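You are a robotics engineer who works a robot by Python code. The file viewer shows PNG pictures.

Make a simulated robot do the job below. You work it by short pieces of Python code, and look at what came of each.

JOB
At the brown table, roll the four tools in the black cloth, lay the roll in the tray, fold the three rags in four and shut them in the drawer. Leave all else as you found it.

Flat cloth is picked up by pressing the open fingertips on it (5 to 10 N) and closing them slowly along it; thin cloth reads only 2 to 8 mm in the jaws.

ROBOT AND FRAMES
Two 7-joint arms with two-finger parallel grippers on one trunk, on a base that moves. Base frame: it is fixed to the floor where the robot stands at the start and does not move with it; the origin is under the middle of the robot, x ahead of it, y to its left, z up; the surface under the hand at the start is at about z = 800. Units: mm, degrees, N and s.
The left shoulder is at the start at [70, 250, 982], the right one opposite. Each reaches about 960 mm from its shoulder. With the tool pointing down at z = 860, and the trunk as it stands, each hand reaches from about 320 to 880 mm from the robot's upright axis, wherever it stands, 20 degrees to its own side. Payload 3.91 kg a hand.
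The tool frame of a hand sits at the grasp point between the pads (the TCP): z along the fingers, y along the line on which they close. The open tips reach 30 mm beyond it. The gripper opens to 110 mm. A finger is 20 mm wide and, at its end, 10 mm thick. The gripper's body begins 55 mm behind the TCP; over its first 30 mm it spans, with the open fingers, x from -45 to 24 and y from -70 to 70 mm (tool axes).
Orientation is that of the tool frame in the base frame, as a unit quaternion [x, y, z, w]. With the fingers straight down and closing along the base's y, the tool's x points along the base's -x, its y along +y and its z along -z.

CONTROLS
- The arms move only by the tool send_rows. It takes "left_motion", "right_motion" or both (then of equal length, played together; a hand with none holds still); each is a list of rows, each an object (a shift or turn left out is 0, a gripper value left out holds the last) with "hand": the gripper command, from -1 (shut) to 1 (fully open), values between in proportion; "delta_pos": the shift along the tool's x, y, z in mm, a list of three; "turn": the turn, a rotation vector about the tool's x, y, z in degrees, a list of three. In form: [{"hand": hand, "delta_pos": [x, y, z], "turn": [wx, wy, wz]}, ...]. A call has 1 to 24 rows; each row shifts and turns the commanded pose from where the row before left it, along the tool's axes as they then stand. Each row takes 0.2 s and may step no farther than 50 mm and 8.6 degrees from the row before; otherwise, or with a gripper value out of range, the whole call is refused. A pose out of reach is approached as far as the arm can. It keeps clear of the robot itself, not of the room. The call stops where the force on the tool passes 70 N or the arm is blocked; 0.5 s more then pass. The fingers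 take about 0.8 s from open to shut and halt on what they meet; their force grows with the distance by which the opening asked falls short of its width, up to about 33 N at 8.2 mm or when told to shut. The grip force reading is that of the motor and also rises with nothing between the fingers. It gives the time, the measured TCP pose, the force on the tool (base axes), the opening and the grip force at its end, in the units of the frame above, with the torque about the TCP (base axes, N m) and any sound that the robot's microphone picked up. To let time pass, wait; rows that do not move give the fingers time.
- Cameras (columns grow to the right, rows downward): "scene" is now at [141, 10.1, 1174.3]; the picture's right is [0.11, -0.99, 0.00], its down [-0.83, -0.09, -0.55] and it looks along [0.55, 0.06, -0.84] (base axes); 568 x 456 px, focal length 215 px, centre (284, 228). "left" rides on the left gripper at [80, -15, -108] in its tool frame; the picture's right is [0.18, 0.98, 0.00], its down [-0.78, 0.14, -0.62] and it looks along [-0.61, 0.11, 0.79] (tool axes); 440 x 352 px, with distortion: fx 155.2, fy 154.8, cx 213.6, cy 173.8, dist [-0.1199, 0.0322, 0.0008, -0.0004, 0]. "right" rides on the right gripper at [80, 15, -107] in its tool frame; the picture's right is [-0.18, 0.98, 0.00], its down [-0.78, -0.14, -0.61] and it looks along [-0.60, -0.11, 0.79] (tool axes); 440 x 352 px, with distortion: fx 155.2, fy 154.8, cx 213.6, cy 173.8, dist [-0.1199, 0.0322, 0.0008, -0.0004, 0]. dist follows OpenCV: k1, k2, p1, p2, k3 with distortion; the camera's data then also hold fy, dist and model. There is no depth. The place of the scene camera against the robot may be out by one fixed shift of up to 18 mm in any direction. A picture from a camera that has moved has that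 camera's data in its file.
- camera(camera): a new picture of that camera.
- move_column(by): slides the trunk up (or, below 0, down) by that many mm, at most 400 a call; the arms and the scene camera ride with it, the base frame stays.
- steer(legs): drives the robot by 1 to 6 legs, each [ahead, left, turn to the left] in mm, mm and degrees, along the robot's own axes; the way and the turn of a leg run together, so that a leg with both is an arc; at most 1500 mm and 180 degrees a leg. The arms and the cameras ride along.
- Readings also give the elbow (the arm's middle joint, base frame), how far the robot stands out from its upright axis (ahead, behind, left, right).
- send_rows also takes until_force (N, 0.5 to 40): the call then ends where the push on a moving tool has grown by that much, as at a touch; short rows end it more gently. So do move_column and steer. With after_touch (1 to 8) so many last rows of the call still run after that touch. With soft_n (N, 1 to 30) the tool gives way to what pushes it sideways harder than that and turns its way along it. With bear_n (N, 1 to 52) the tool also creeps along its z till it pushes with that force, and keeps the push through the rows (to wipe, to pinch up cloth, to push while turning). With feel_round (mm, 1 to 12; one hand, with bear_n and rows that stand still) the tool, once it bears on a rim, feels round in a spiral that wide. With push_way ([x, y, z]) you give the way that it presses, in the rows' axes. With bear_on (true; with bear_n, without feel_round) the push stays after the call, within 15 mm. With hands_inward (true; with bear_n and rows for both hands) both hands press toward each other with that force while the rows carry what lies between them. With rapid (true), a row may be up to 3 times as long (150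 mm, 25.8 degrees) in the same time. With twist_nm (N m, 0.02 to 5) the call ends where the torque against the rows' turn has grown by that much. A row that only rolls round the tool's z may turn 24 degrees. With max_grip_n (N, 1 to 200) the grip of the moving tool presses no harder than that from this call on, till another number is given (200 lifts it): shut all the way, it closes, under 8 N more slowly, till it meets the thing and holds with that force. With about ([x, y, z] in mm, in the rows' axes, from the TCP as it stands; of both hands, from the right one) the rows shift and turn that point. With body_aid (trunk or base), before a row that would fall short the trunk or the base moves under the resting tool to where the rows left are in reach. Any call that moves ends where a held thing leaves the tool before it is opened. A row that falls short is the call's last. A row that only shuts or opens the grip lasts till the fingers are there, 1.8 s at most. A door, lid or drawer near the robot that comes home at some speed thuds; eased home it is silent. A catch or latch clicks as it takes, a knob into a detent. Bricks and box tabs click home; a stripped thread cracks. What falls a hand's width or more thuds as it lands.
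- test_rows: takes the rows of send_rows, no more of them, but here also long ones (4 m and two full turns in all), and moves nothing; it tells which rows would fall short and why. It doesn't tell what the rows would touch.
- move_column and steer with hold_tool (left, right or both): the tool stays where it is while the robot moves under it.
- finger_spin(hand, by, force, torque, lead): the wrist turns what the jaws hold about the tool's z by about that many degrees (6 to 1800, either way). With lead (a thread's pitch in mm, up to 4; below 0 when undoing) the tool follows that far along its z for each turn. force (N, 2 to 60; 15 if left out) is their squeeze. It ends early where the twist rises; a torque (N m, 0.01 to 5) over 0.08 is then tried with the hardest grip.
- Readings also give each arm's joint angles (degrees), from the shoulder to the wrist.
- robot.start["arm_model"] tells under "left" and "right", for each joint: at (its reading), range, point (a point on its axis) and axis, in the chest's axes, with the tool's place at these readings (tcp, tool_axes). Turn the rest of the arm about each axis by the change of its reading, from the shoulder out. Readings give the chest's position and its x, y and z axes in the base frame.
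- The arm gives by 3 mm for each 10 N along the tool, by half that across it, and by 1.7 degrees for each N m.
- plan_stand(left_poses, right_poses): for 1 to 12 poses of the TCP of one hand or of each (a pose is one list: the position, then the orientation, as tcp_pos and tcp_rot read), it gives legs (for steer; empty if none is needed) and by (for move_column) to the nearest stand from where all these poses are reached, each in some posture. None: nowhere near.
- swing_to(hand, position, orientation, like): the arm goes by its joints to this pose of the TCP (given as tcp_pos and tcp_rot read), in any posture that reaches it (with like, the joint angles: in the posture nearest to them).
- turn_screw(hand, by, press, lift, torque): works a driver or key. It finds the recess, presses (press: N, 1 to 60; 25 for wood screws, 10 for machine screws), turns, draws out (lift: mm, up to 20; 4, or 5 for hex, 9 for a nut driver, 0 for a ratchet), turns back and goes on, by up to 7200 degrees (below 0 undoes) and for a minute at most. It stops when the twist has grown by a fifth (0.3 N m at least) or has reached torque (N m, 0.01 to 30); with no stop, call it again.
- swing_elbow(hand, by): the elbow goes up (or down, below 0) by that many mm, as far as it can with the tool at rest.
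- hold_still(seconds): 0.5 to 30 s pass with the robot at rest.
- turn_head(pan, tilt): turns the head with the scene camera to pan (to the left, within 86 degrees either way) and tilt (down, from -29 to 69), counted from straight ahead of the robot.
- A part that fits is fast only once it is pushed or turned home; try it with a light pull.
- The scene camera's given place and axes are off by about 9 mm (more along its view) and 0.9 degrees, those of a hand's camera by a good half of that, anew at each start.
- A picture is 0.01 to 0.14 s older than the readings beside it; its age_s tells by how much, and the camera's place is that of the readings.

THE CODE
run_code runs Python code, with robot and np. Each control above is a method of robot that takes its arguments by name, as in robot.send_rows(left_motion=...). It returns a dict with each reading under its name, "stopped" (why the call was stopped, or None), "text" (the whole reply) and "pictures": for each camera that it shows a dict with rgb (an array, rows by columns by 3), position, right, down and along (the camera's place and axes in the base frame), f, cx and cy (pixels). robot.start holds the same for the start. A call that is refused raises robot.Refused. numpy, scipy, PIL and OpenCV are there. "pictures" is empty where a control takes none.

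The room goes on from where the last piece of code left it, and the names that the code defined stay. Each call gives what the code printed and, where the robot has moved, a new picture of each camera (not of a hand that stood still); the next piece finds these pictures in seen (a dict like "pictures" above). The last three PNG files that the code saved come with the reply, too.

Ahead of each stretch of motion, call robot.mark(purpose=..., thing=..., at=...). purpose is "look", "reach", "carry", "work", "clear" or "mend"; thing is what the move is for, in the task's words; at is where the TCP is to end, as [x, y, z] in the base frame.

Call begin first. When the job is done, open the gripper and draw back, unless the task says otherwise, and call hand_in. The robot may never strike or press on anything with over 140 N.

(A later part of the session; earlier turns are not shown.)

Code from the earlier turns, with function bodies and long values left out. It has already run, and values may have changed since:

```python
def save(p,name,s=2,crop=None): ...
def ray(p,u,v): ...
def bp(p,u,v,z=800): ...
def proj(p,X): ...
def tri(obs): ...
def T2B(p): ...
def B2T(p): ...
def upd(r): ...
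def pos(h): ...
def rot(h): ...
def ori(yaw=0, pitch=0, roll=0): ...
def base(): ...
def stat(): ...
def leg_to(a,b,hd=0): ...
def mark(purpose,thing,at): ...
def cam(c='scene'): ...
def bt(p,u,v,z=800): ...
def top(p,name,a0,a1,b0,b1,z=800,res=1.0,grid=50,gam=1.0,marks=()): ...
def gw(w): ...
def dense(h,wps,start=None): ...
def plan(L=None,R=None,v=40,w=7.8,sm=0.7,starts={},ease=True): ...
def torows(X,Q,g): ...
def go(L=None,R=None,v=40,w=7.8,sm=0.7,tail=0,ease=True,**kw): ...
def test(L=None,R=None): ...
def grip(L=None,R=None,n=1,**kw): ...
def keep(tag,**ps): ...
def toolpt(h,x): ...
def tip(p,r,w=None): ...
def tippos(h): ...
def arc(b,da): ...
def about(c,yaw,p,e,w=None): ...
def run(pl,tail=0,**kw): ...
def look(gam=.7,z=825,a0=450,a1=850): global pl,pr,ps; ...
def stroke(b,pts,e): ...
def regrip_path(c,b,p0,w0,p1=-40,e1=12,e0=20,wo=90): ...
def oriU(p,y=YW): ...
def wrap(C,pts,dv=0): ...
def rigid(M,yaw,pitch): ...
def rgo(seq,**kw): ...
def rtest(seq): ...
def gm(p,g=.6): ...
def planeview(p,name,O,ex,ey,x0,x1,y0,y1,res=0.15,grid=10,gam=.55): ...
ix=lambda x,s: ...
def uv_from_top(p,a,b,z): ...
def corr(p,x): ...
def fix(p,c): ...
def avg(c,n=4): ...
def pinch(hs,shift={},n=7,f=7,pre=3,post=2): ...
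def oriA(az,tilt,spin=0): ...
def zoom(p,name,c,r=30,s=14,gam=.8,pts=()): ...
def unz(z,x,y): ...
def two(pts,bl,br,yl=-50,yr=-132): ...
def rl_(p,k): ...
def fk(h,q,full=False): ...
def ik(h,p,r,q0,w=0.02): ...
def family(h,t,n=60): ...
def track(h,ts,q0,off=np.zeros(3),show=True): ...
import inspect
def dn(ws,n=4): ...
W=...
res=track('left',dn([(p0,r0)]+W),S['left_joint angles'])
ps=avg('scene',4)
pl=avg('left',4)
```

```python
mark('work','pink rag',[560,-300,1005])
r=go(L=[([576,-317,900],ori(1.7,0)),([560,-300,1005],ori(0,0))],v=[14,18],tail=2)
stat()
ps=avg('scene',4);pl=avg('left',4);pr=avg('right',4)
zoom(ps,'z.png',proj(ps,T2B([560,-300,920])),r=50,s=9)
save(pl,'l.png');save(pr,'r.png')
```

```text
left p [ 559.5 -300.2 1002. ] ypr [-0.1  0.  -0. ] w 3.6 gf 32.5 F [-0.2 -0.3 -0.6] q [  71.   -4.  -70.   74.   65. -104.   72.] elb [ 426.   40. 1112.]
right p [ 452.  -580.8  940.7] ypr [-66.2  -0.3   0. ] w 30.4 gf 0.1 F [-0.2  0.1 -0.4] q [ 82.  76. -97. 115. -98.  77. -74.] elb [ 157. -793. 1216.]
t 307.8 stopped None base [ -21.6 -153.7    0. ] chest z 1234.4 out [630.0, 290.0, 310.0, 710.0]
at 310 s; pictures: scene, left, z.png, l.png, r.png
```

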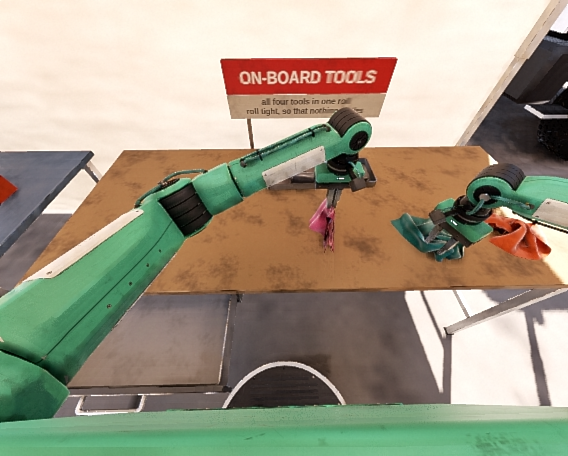

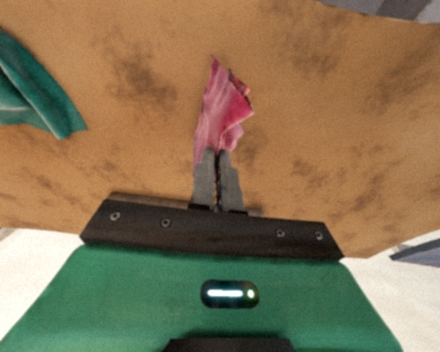

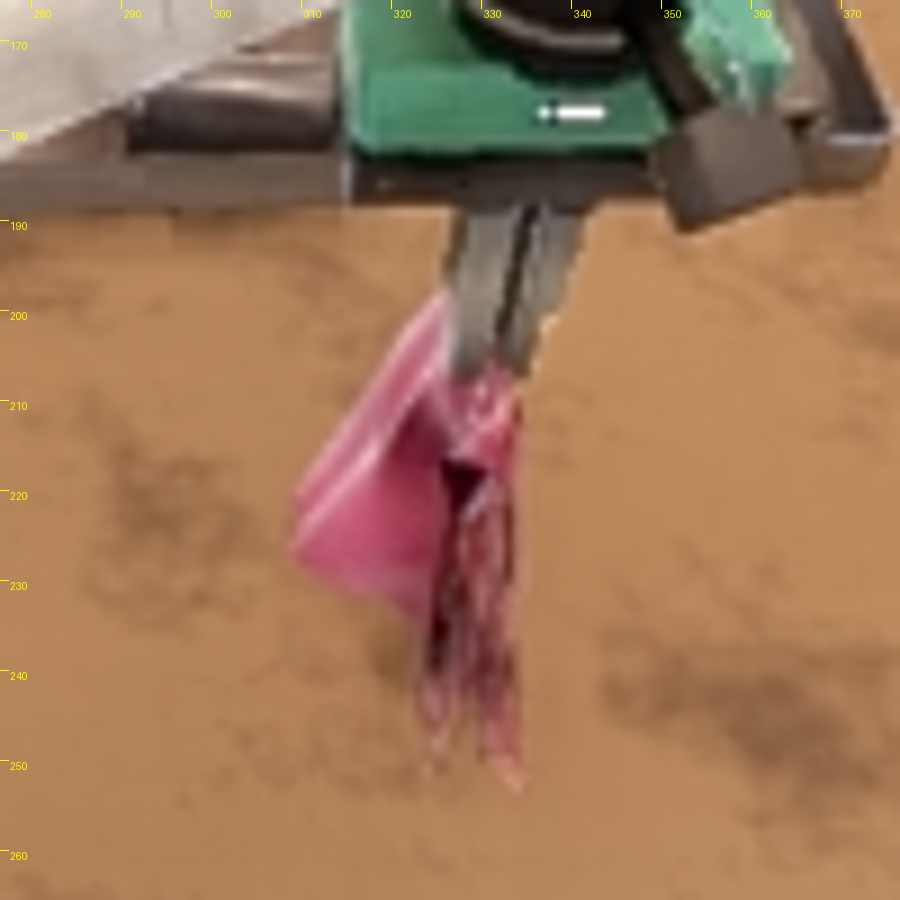

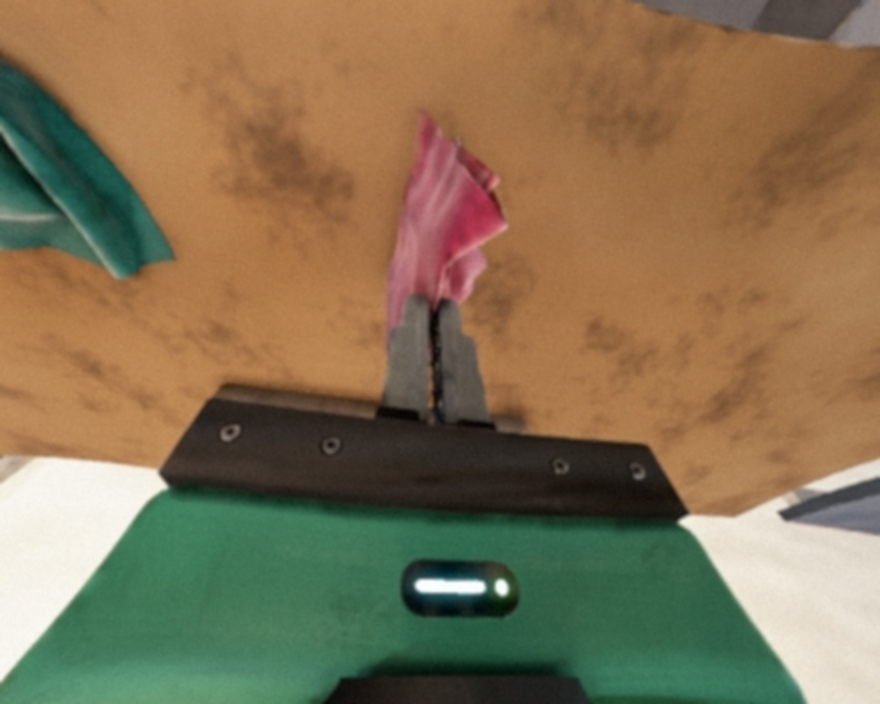

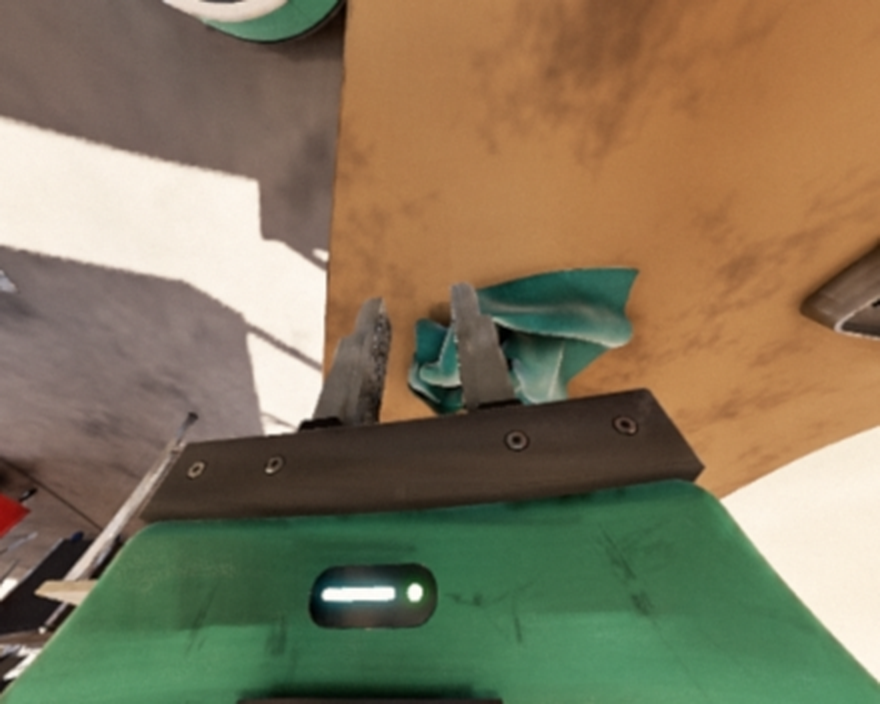

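```python
print('low corner',B2T(tri([(ps,334,253),(pl,213,56)])), tippos('left'))
W=[([480,50,1012],ori(0,0)),([330,400,1005],ori(0,0)),([277,515,950],ori(0,0)),([277,520,900],ori(0,0))]
test(L=W)
mark('carry','pink rag',[290,370,695])
r=go(L=W,v=[42,42,30,18],tail=1)
stat()
ps=avg('scene',4);pl=avg('left',4)
save(pl,'l.png');save(ps,'s.png')
```

```text
low corner [ 471.2 -317.7  852.6] [ 559.5 -300.2  972. ]
every row is in reach
left p [276.8 520.6 901.1] ypr [ 0.3 -0.1  0. ] w 3.6 gf 32.7 F [-0.2 -0.2 -0.2] q [ 56. 107. -89. 104.  92. -57.  -4.] elb [ -34.  479. 1294.]
right p [ 451.9 -579.4  941.3] ypr [-66.2  -0.2  -0.2] w 30.4 gf 0.1 F [-0.8  0.  -0.2] q [ 82.  76. -97. 115. -99.  77. -74.] elb [ 158. -792. 1218.]
t 317.1 stopped None base [ -21.6 -153.7    0. ] chest z 1237.1 out [540.0, 290.0, 740.0, 710.0]
at 318 s; pictures: scene, left, l.png, s.png
```

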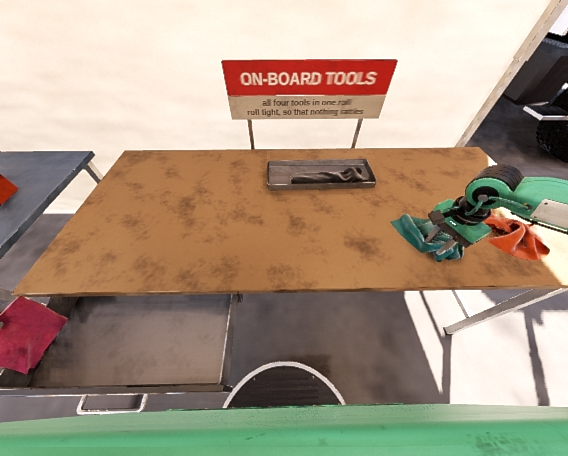

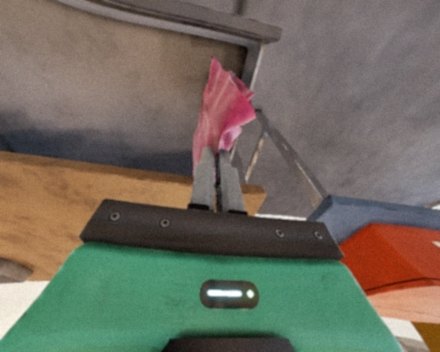

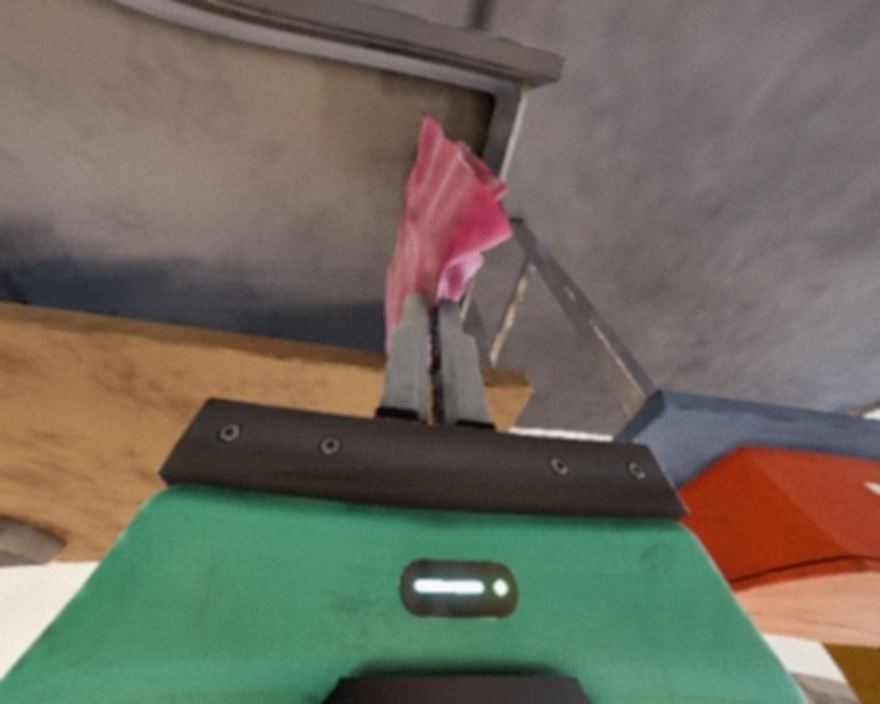

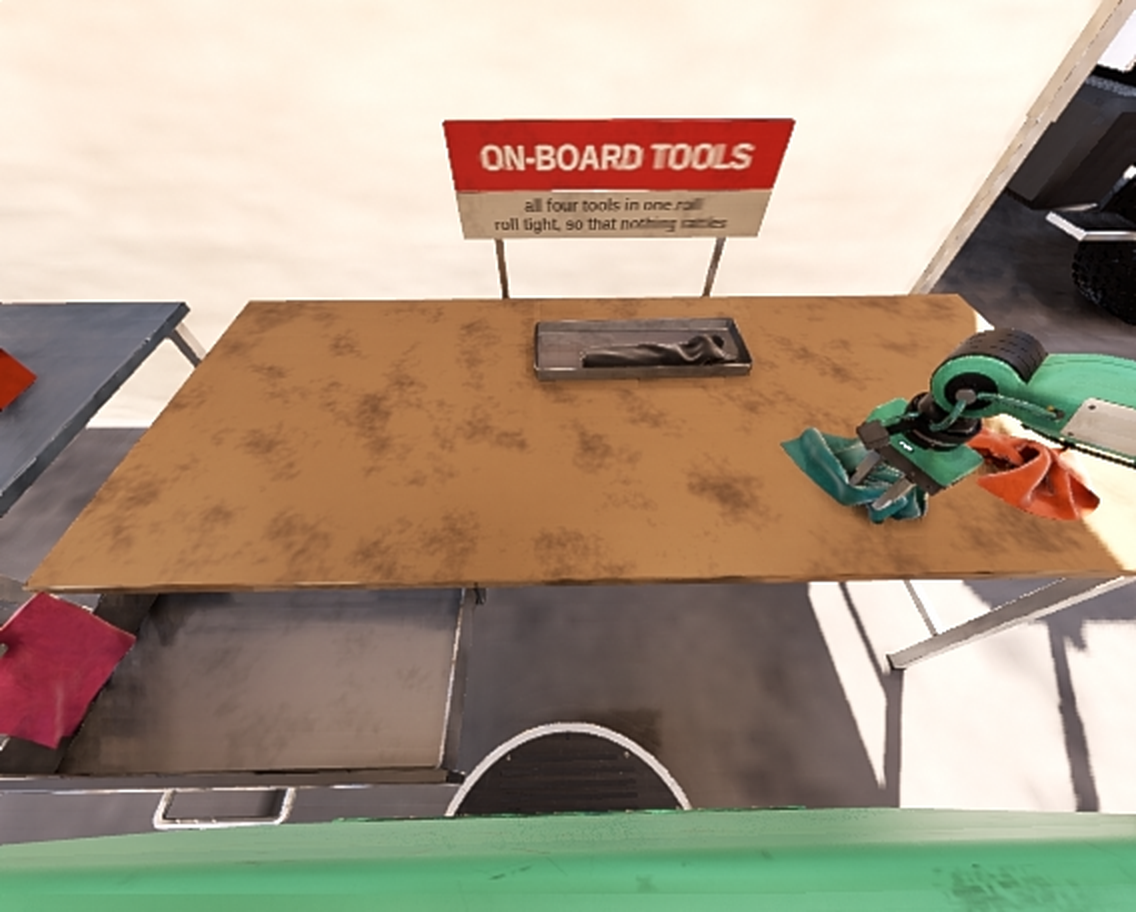

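```python
planeview(ps,'v.png',[0,pos('left')[1]-5,0],[1,0,0],[0,0,1],130,420,660,920,res=0.35,grid=20,gam=.7)
print('floor corner',B2T(tri([(ps,31,386),(pl,246.5,48)])))
zoom(ps,'z.png',(45,350),r=45,s=10,gam=.6)
zoom(pl,'z2.png',(240,70),r=45,s=10,gam=.6)
print(bt(pl,260,45,750),bt(pl,280,33,770))
```

```text
floor corner [169.5 559.1 659. ]
[163.1 563.3 750. ] [148.6 578.7 770. ]
at 318 s; pictures: v.png, z.png, z2.png
```

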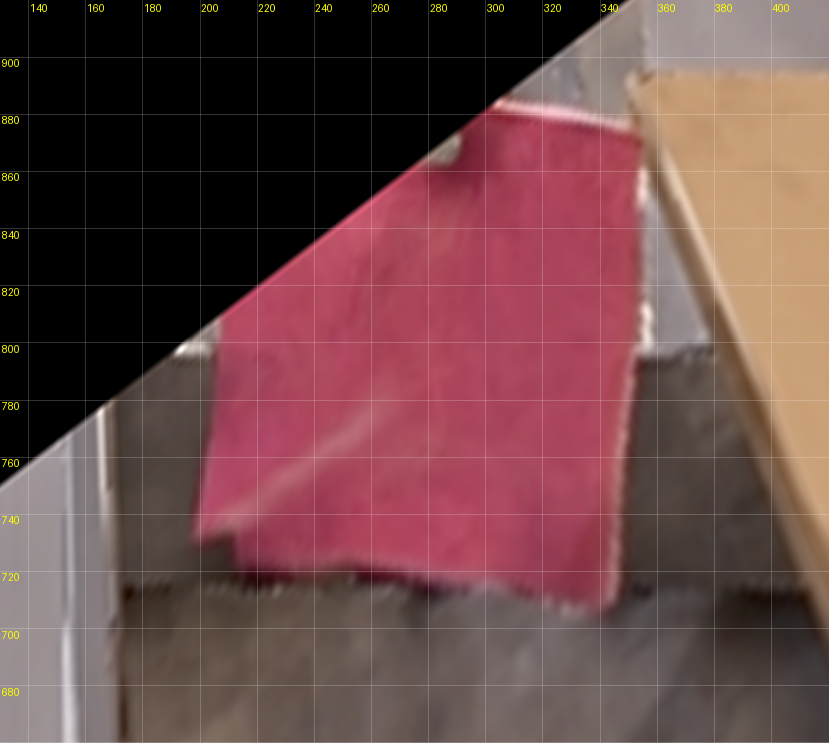

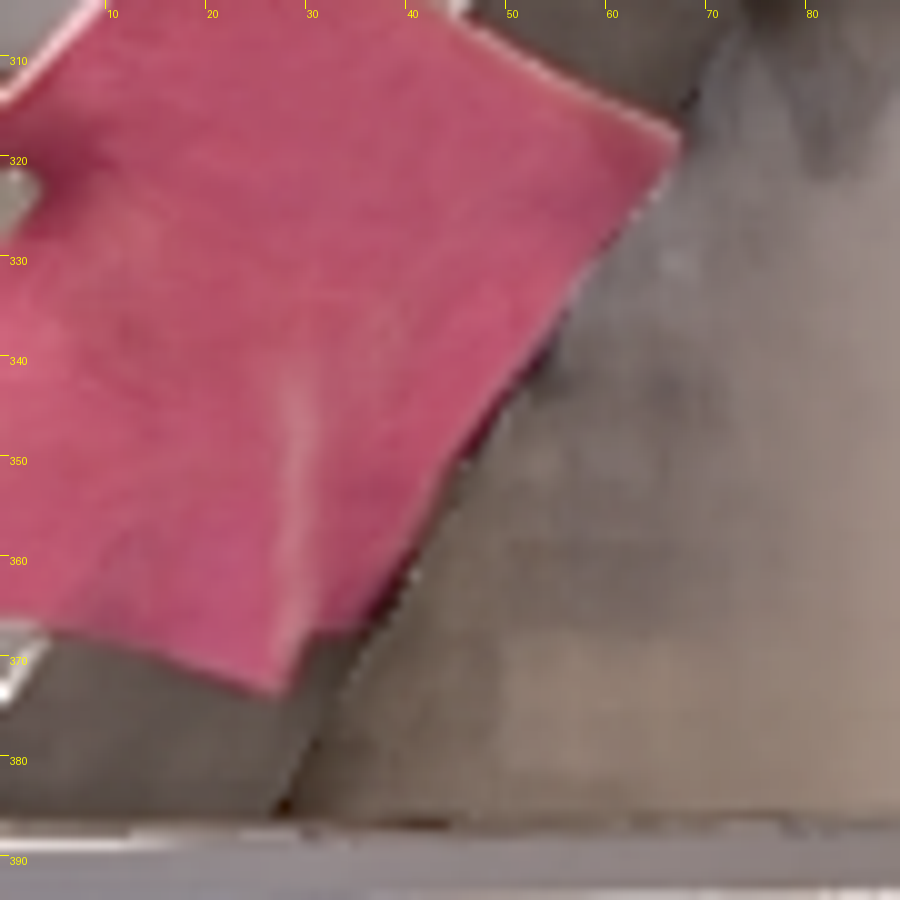

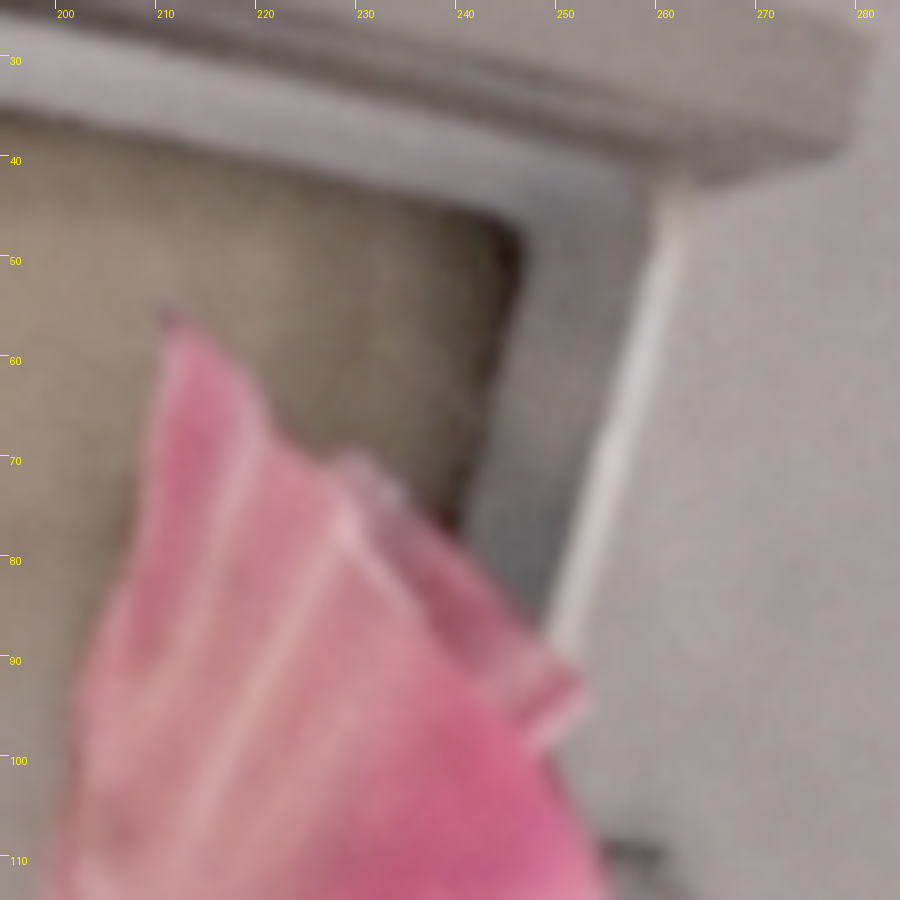

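```python
W=[tip([279,516,830],ori(0,0,0)),tip([283,500,798],ori(0,0,3)),tip([288,455,755],ori(0,0,12)),tip([291,410,714],ori(0,0,23)),tip([292,375,686],ori(0,0,32)),tip([292,356,674],ori(0,0,35))]
test(L=W)
r=go(L=W,v=[20,18,18,18,14,10],tail=1)
stat();print(tippos('left'))
ps=avg('scene',4);pl=avg('left',4)
top(ps,'t.png',150,420,280,600,661,res=0.4,grid=20,gam=.7,marks=[tippos('left')])
top(pl,'l.png',150,420,280,600,661,res=0.4,grid=20,gam=.7,marks=[tippos('left')])
```

```text
every row is in reach
left p [290.1 338.3 698.6] ypr [-0.2 -0.  35.2] w 3.6 gf 32.9 F [-0.4  0.1  1.1] q [  42.   69. -102.  111.   28.  -80.   70.] elb [ 154.  458. 1114.]
right p [ 451.9 -580.   941. ] ypr [-66.2  -0.2  -0.2] w 30.4 gf 0.1 F [-0.6 -0.4 -0.3] q [ 82.  76. -97. 115. -98.  77. -74.] elb [ 157. -793. 1217.]
t 322.9 stopped None base [ -21.6 -153.7    0. ] chest z 1235.6 out [540.0, 290.0, 690.0, 710.0]
[290.2 355.6 674.1]
at 323 s; pictures: scene, left, t.png, l.png
```

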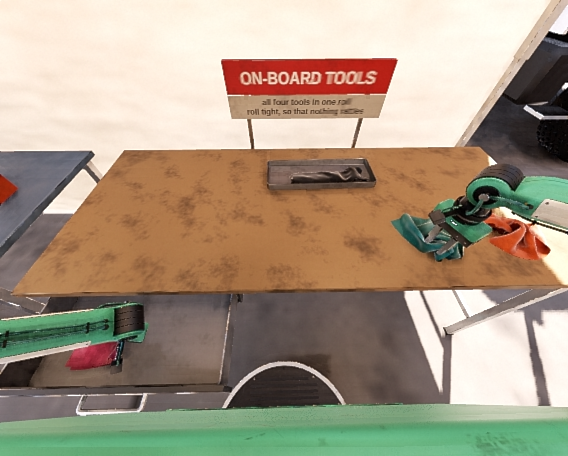

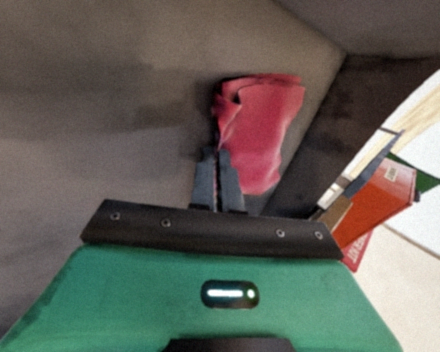

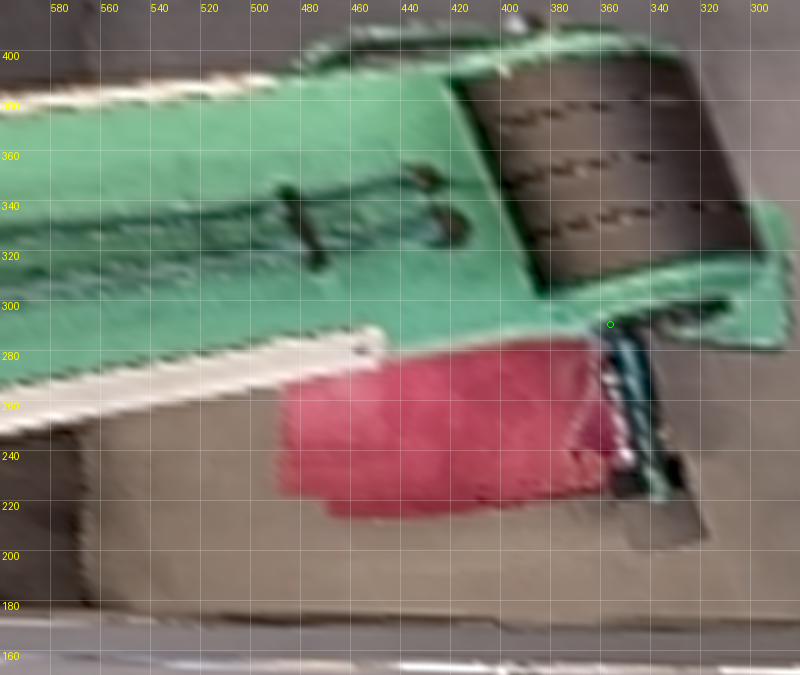

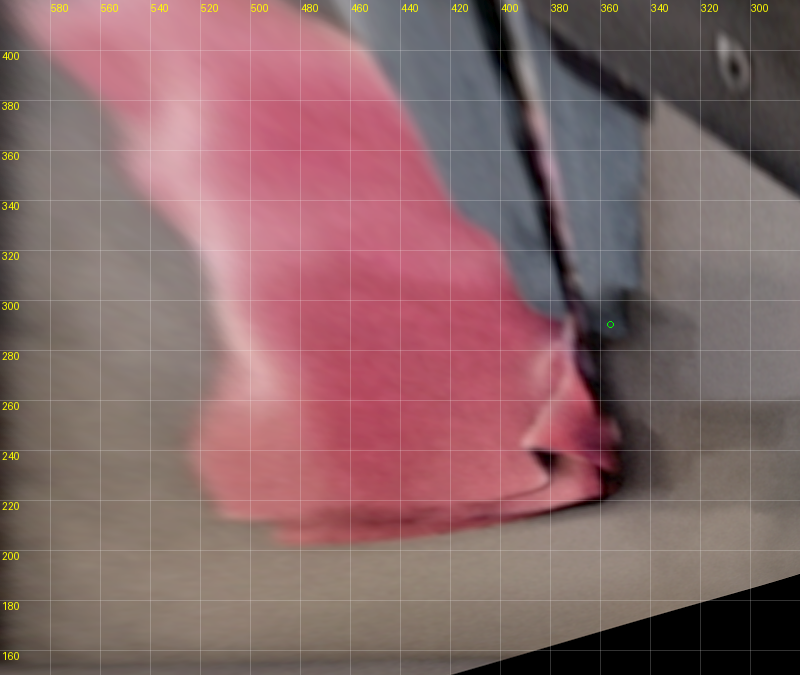

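```python
mark('clear','pink rag',[295,290,860])
W=[tip([291,353,676],ori(0,0,35),15),tip([290,336,690],ori(0,0,35),18),tip([288,305,750],ori(0,0,25),24),([295,285,865],ori(-5,0,8),30)]
r=go(L=W,v=[1.2,9,22,30])
stat()
ps=avg('scene',4);pl=avg('left',4)
top(ps,'t.png',150,420,280,600,663,res=0.4,grid=20,gam=.7)
top(pl,'l.png',150,420,280,600,663,res=0.4,grid=20,gam=.7)
```

```text
left p [295.5 285.8 865.6] ypr [-5.1 -0.1  7.8] w 29.1 gf 0.0 F [-0.3 -0.  -0.2] q [ 52.  91. -89. 132.  58. -69.  45.] elb [  61.  491. 1228.]
right p [ 451.8 -579.9  941.1] ypr [-66.2  -0.2  -0.2] w 30.4 gf 0.1 F [-0.7 -0.3 -0.6] q [ 82.  76. -97. 115. -98.  77. -74.] elb [ 158. -792. 1217.]
t 325.9 stopped None base [ -21.6 -153.7    0. ] chest z 1235.5 out [540.0, 290.0, 720.0, 710.0]
at 326 s; pictures: scene, left, t.png, l.png
```

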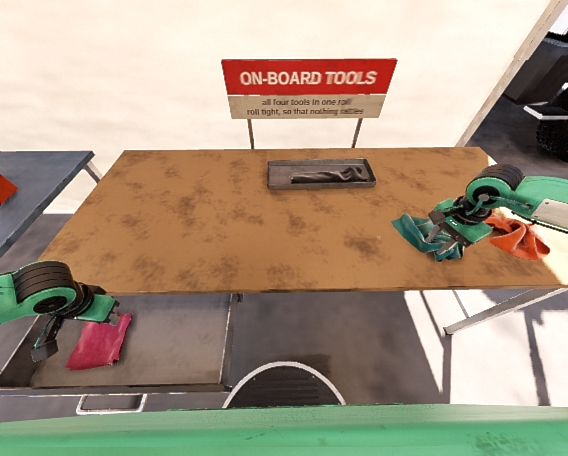

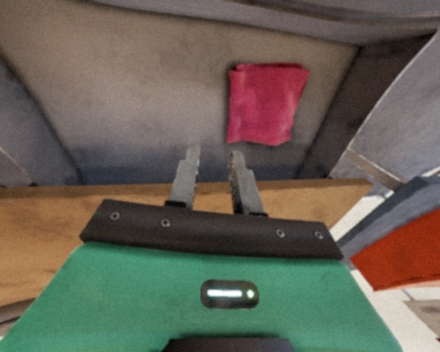

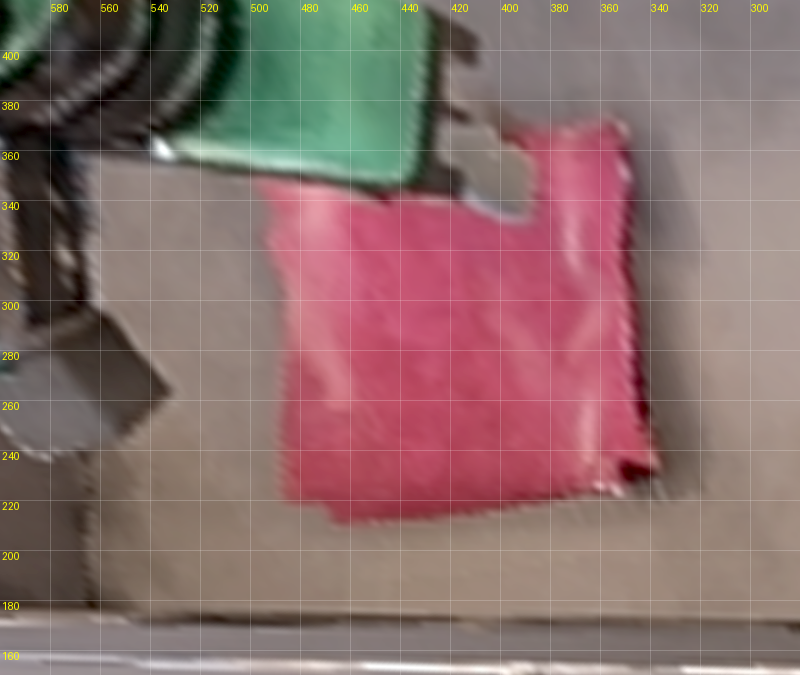

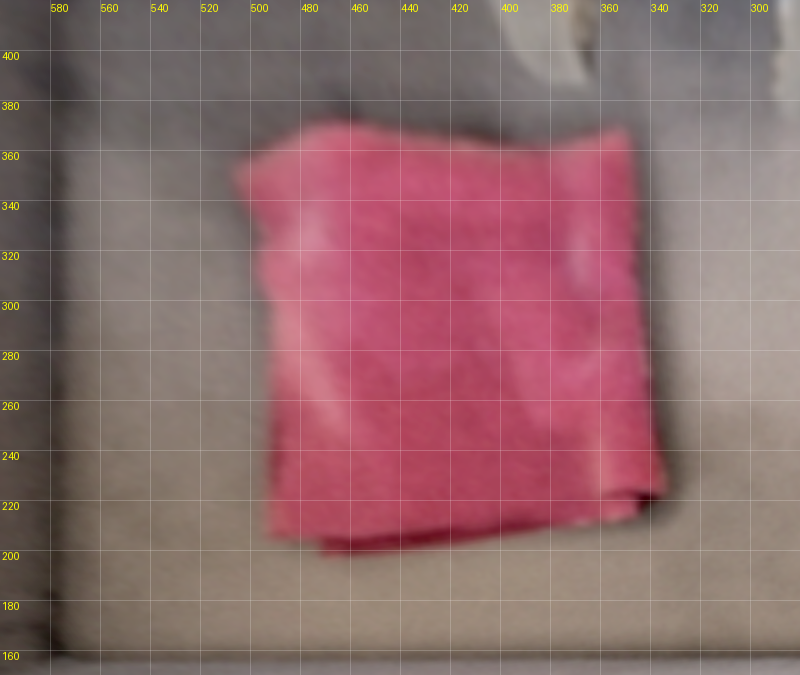

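```python
mark('reach','teal rag',[618,-580,835])
r=upd(robot.steer(legs=[leg_to(-20,-505,0)]))
stat()
ps=avg('scene',6);pr=avg('right',4)
top(ps,'t.png',420,740,-1160,-520,805,res=0.4,grid=20,gam=.75)
top(pr,'r.png',420,740,-1160,-760,805,res=0.4,grid=20,gam=.75)
```

```text
left p [296.6 -58.1 864. ] ypr [-5.3 -0.1  7.8] w 29.1 gf 0.2 F [-0.3 -0.3  0.2] q [ 52.  91. -89. 132.  58. -69.  45.] elb [  63.  147. 1228.]
right p [ 449.8 -924.   941.8] ypr [-66.5  -0.2  -0.2] w 30.4 gf 0.1 F [-0.8  0.  -0.4] q [ 82.  76. -97. 115. -98.  77. -74.] elb [  154. -1138.  1217.]
t 328.2 stopped None base [ -24.8 -503.3   -0.4] chest z 1235.7 out [540.0, 290.0, 720.0, 710.0]
at 328 s; pictures: scene, right, left, t.png, r.png
```

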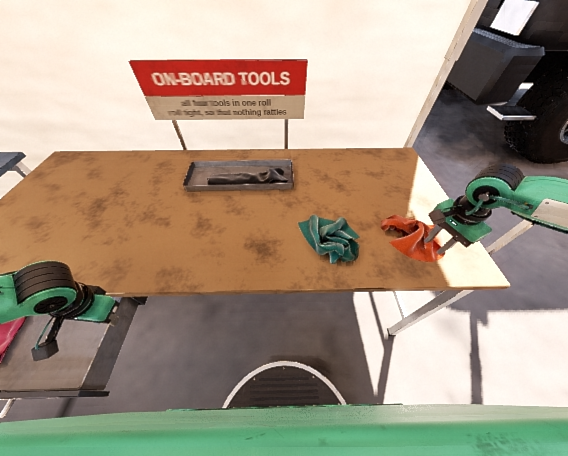

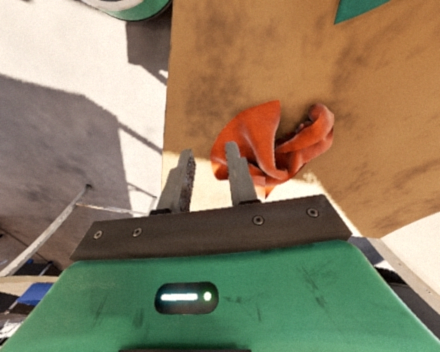

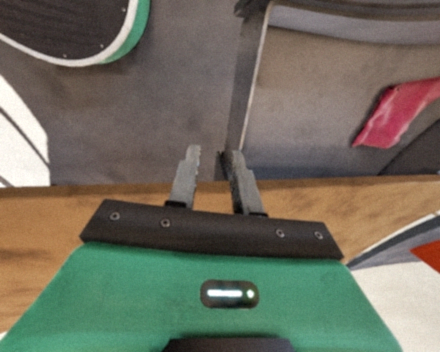

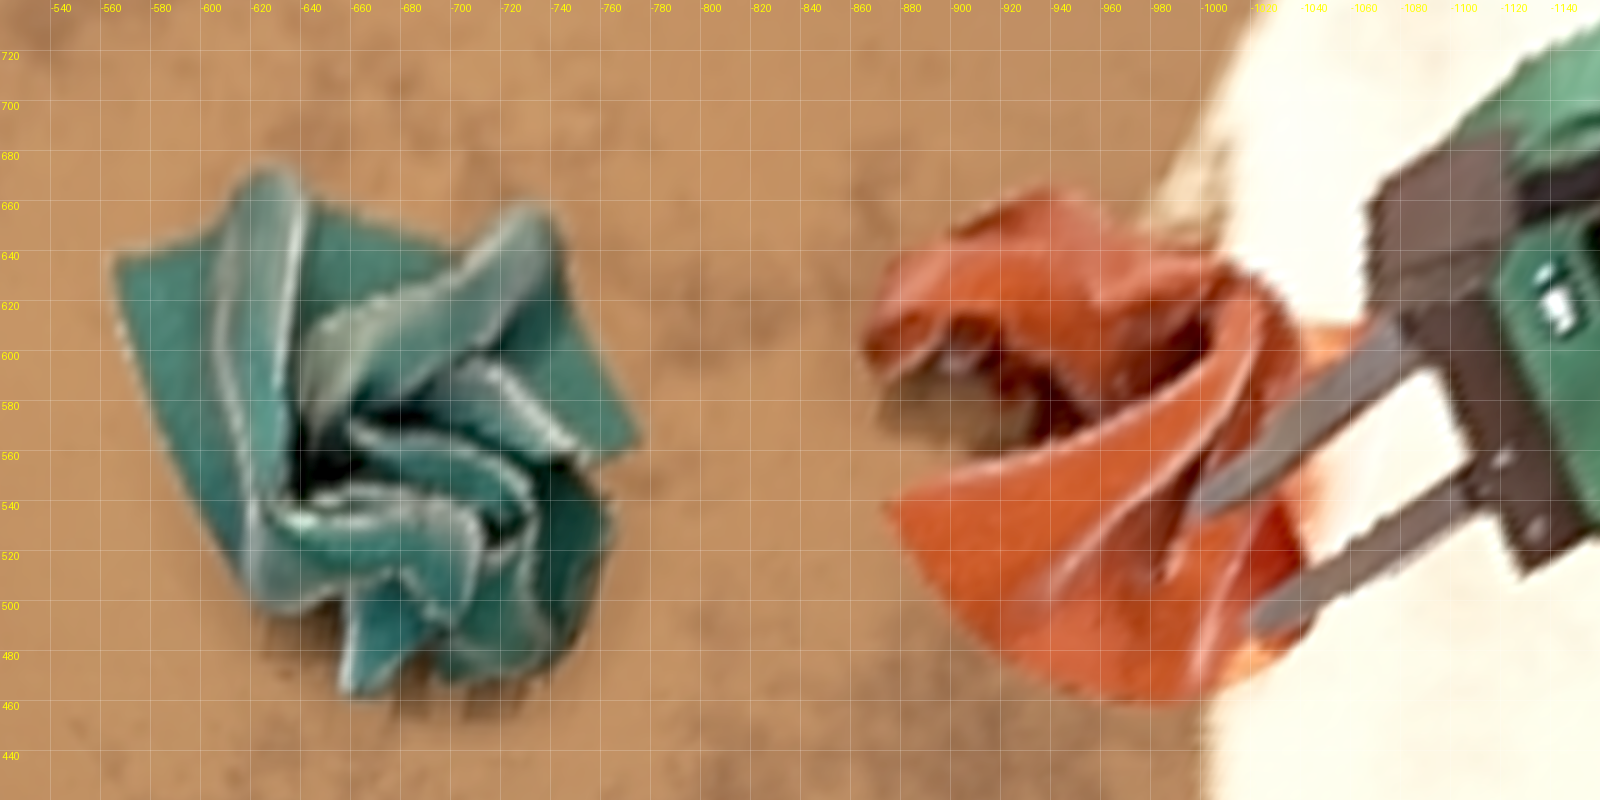

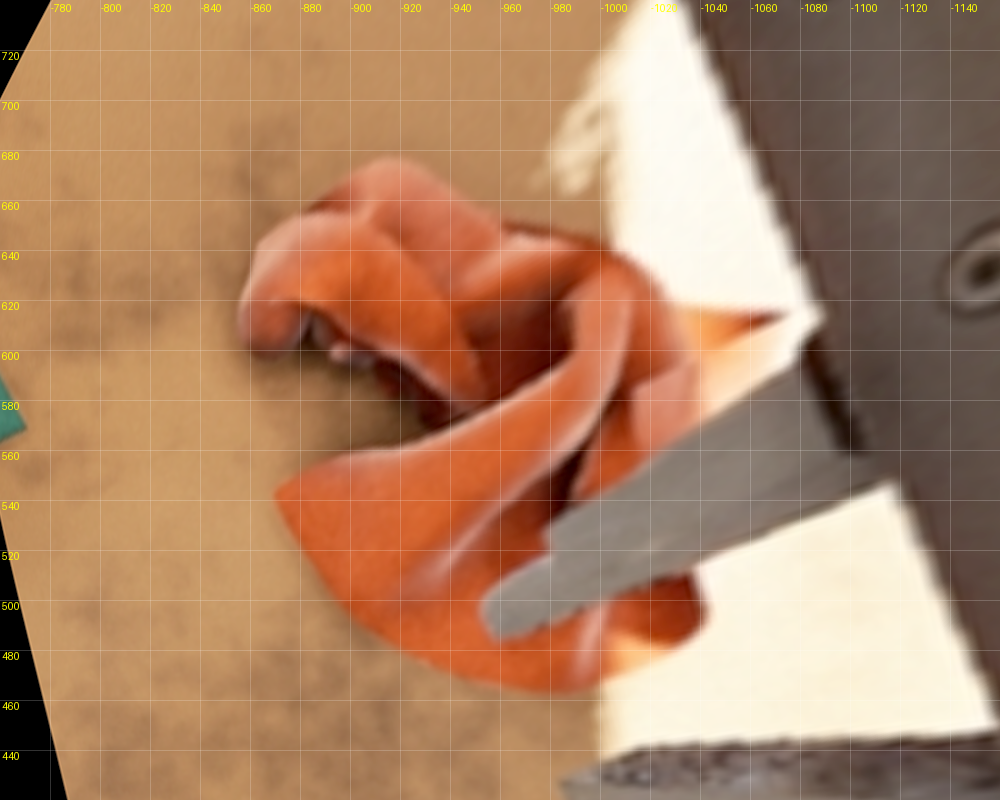

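```python
WL=[([450,-280,905],ori(-50,0)),([612,-545,900],ori(-110,0)),([624,-580,880],ori(-117,0),28)]
WR=[([500,-870,935],ori(-80,0)),([565,-785,905],ori(-100,0)),([575,-762,880],ori(-105,0),28)]
test(L=WL+[([624,-586,833],ori(-117,0))],R=WR+[([576,-758,833],ori(-105,0))])
r=go(L=WL,R=WR,v=[45,45,22])
stat()
pl=avg('left',4);pr=avg('right',4)
top(pl,'l.png',540,700,-700,-520,802,res=0.25,grid=20,gam=.7,marks=[[624,-586]])
top(pr,'r.png',500,660,-820,-660,802,res=0.25,grid=20,gam=.7,marks=[[576,-758]])
```

```text
every row is in reach
left p [ 624.5 -580.7  881.4] ypr [-117.    -0.2    0.2] w 29.1 gf 0.1 F [-0.5 -0.  -0.3] q [ 74.   2. -89.  63.  74. -83. -55.] elb [ 433. -264. 1123.]
right p [ 575.2 -763.1  879.7] ypr [-105.    -0.2    0.3] w 27.4 gf 0.0 F [-0.8  0.3 -0.5] q [  77.   46.  -96.   95. -101.   75.  -24.] elb [  328. -1027.  1168.]
t 332.7 stopped None base [ -24.7 -503.1   -0.4] chest z 1236.0 out [710.0, 290.0, 310.0, 600.0]
at 333 s; pictures: scene, right, left, l.png, r.png
```

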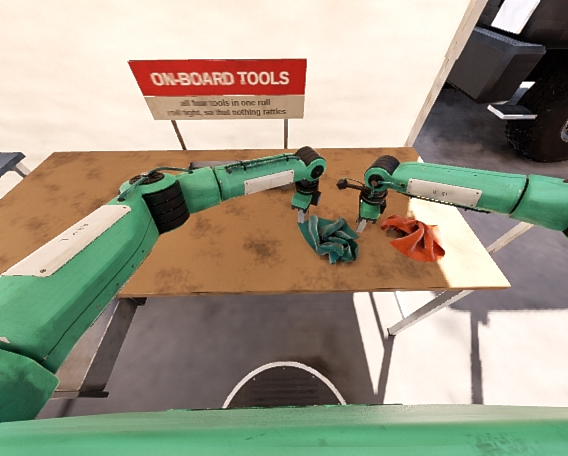

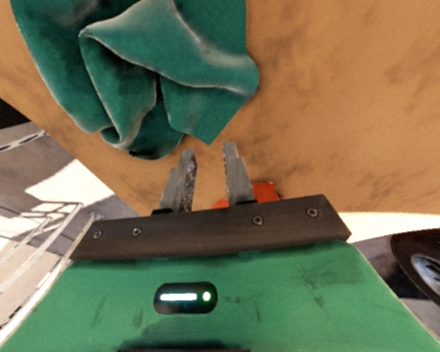

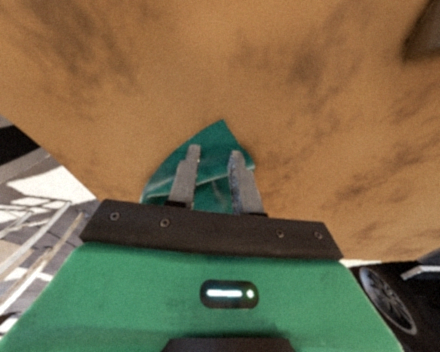

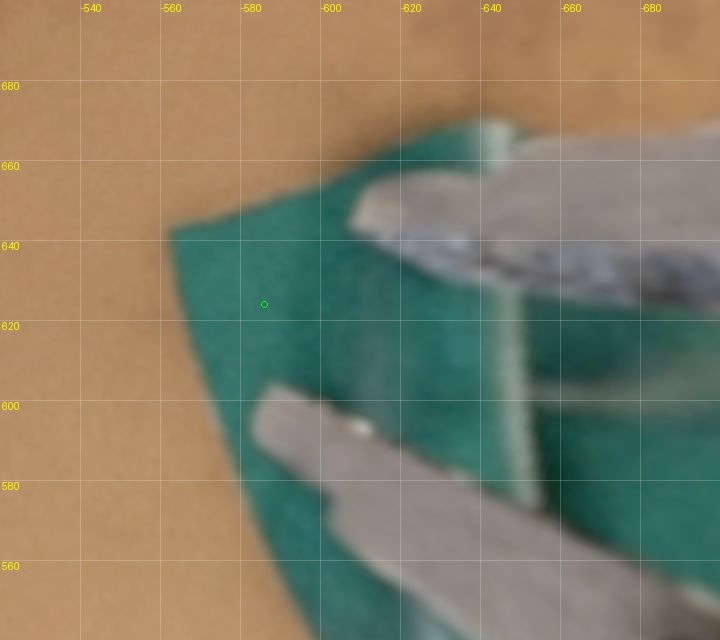

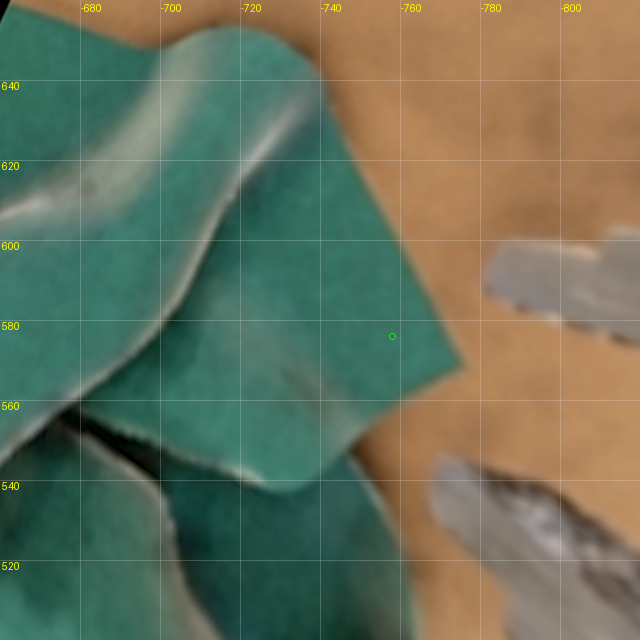

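```python
r=go(L=[([630,-584,836],ori(-119,0),29)],R=[([577,-755,836],ori(-106,0),28)],v=18)
mark('work','teal rag',[630,-584,831])
r=pinch(['left','right'],n=7,f=7)
stat()
pl=avg('left',4);pr=avg('right',4)
zoom(pl,'l.png',(215,140),r=60,s=6,gam=.7);zoom(pr,'r.png',(210,140),r=60,s=6,gam=.7)
```

```text
left p [ 629.7 -584.5  832.4] ypr [-118.9    0.    -0.2] w 0.0 gf 25.6 F [-0.8 -1.3  6.3] q [ 70.  -1. -90.  56.  72. -79. -60.] elb [ 423. -282. 1098.]
right p [ 576.9 -754.5  831.1] ypr [-105.9    0.4    0.1] w 2.2 gf 33.1 F [-1.9  0.2  7.3] q [  73.   42.  -97.   90. -103.   72.  -24.] elb [  336. -1011.  1143.]
t 337.3 stopped None base [ -24.7 -503.1   -0.4] chest z 1236.3 out [710.0, 290.0, 310.0, 580.0]
at 337 s; pictures: scene, right, left, l.png, r.png
```

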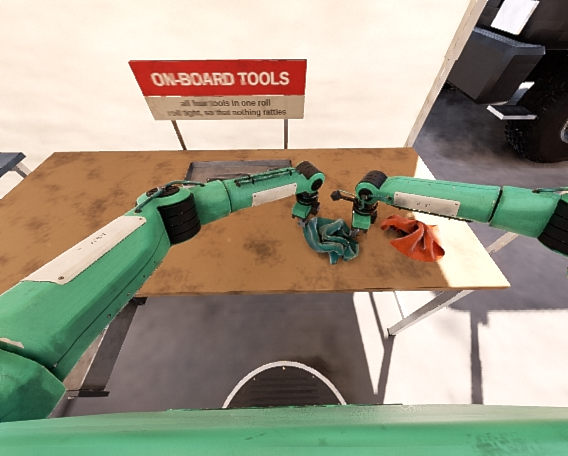

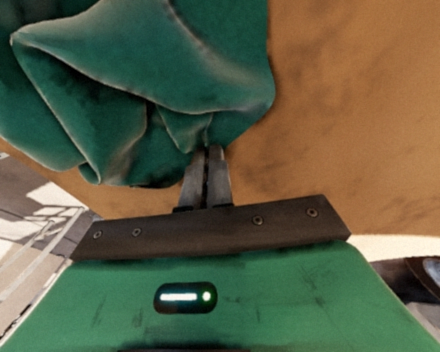

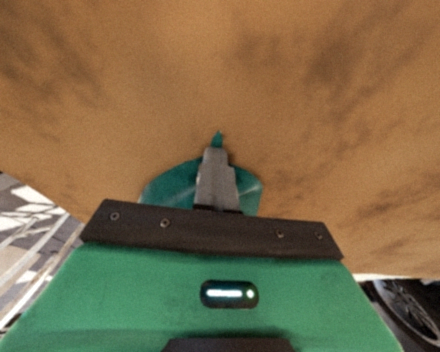

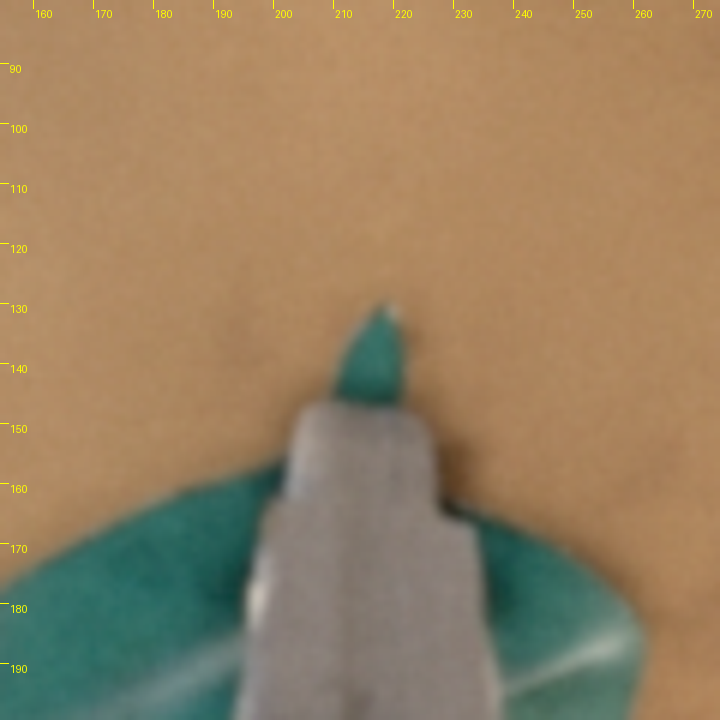

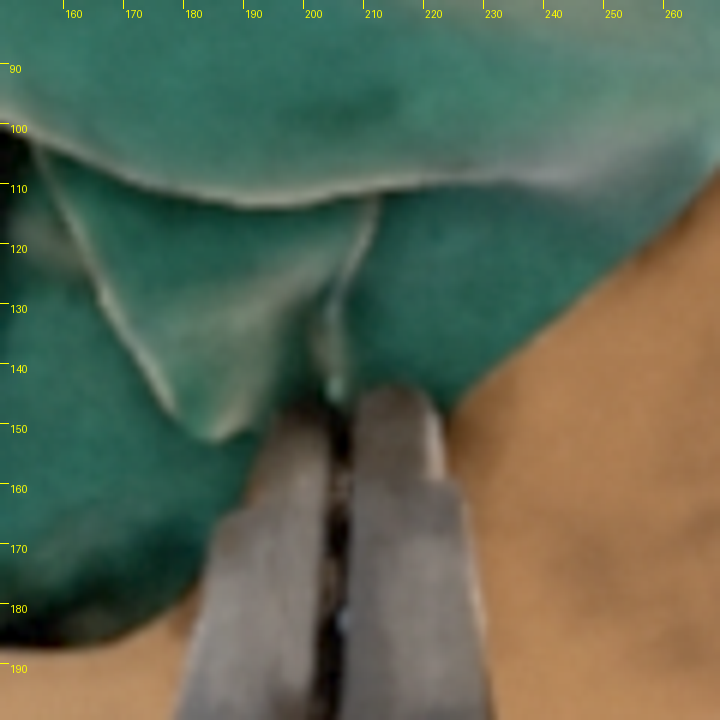

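```python
mark('work','teal rag',[640,-400,1125])
r=go(L=[([630,-582,857],ori(-120,0))],R=[([579,-755,857],ori(-102,0))],v=12)
stat()
pl=avg('left',4);pr=avg('right',4);ps=avg('scene',4)
zoom(pl,'l.png',(215,140),r=60,s=6,gam=.7);zoom(ps,'s.png',(330,230),r=40,s=10,gam=.7)
```

```text
left p [ 630.3 -582.1  854.1] ypr [-120.     0.2   -0.2] w 0.0 gf 25.6 F [-0.7 -0.2 -0.4] q [ 71.   0. -88.  59.  73. -81. -60.] elb [ 427. -274. 1108.]
right p [ 578.1 -755.4  853.1] ypr [-101.9   -0.2   -0.1] w 2.2 gf 33.3 F [-0.8 -0.1 -0.3] q [  75.   44.  -96.   93. -103.   74.  -27.] elb [  334. -1017.  1154.]
t 338.5 stopped None base [ -24.7 -503.1   -0.4] chest z 1236.0 out [710.0, 290.0, 310.0, 590.0]
at 338 s; pictures: scene, right, left, l.png, s.png
```

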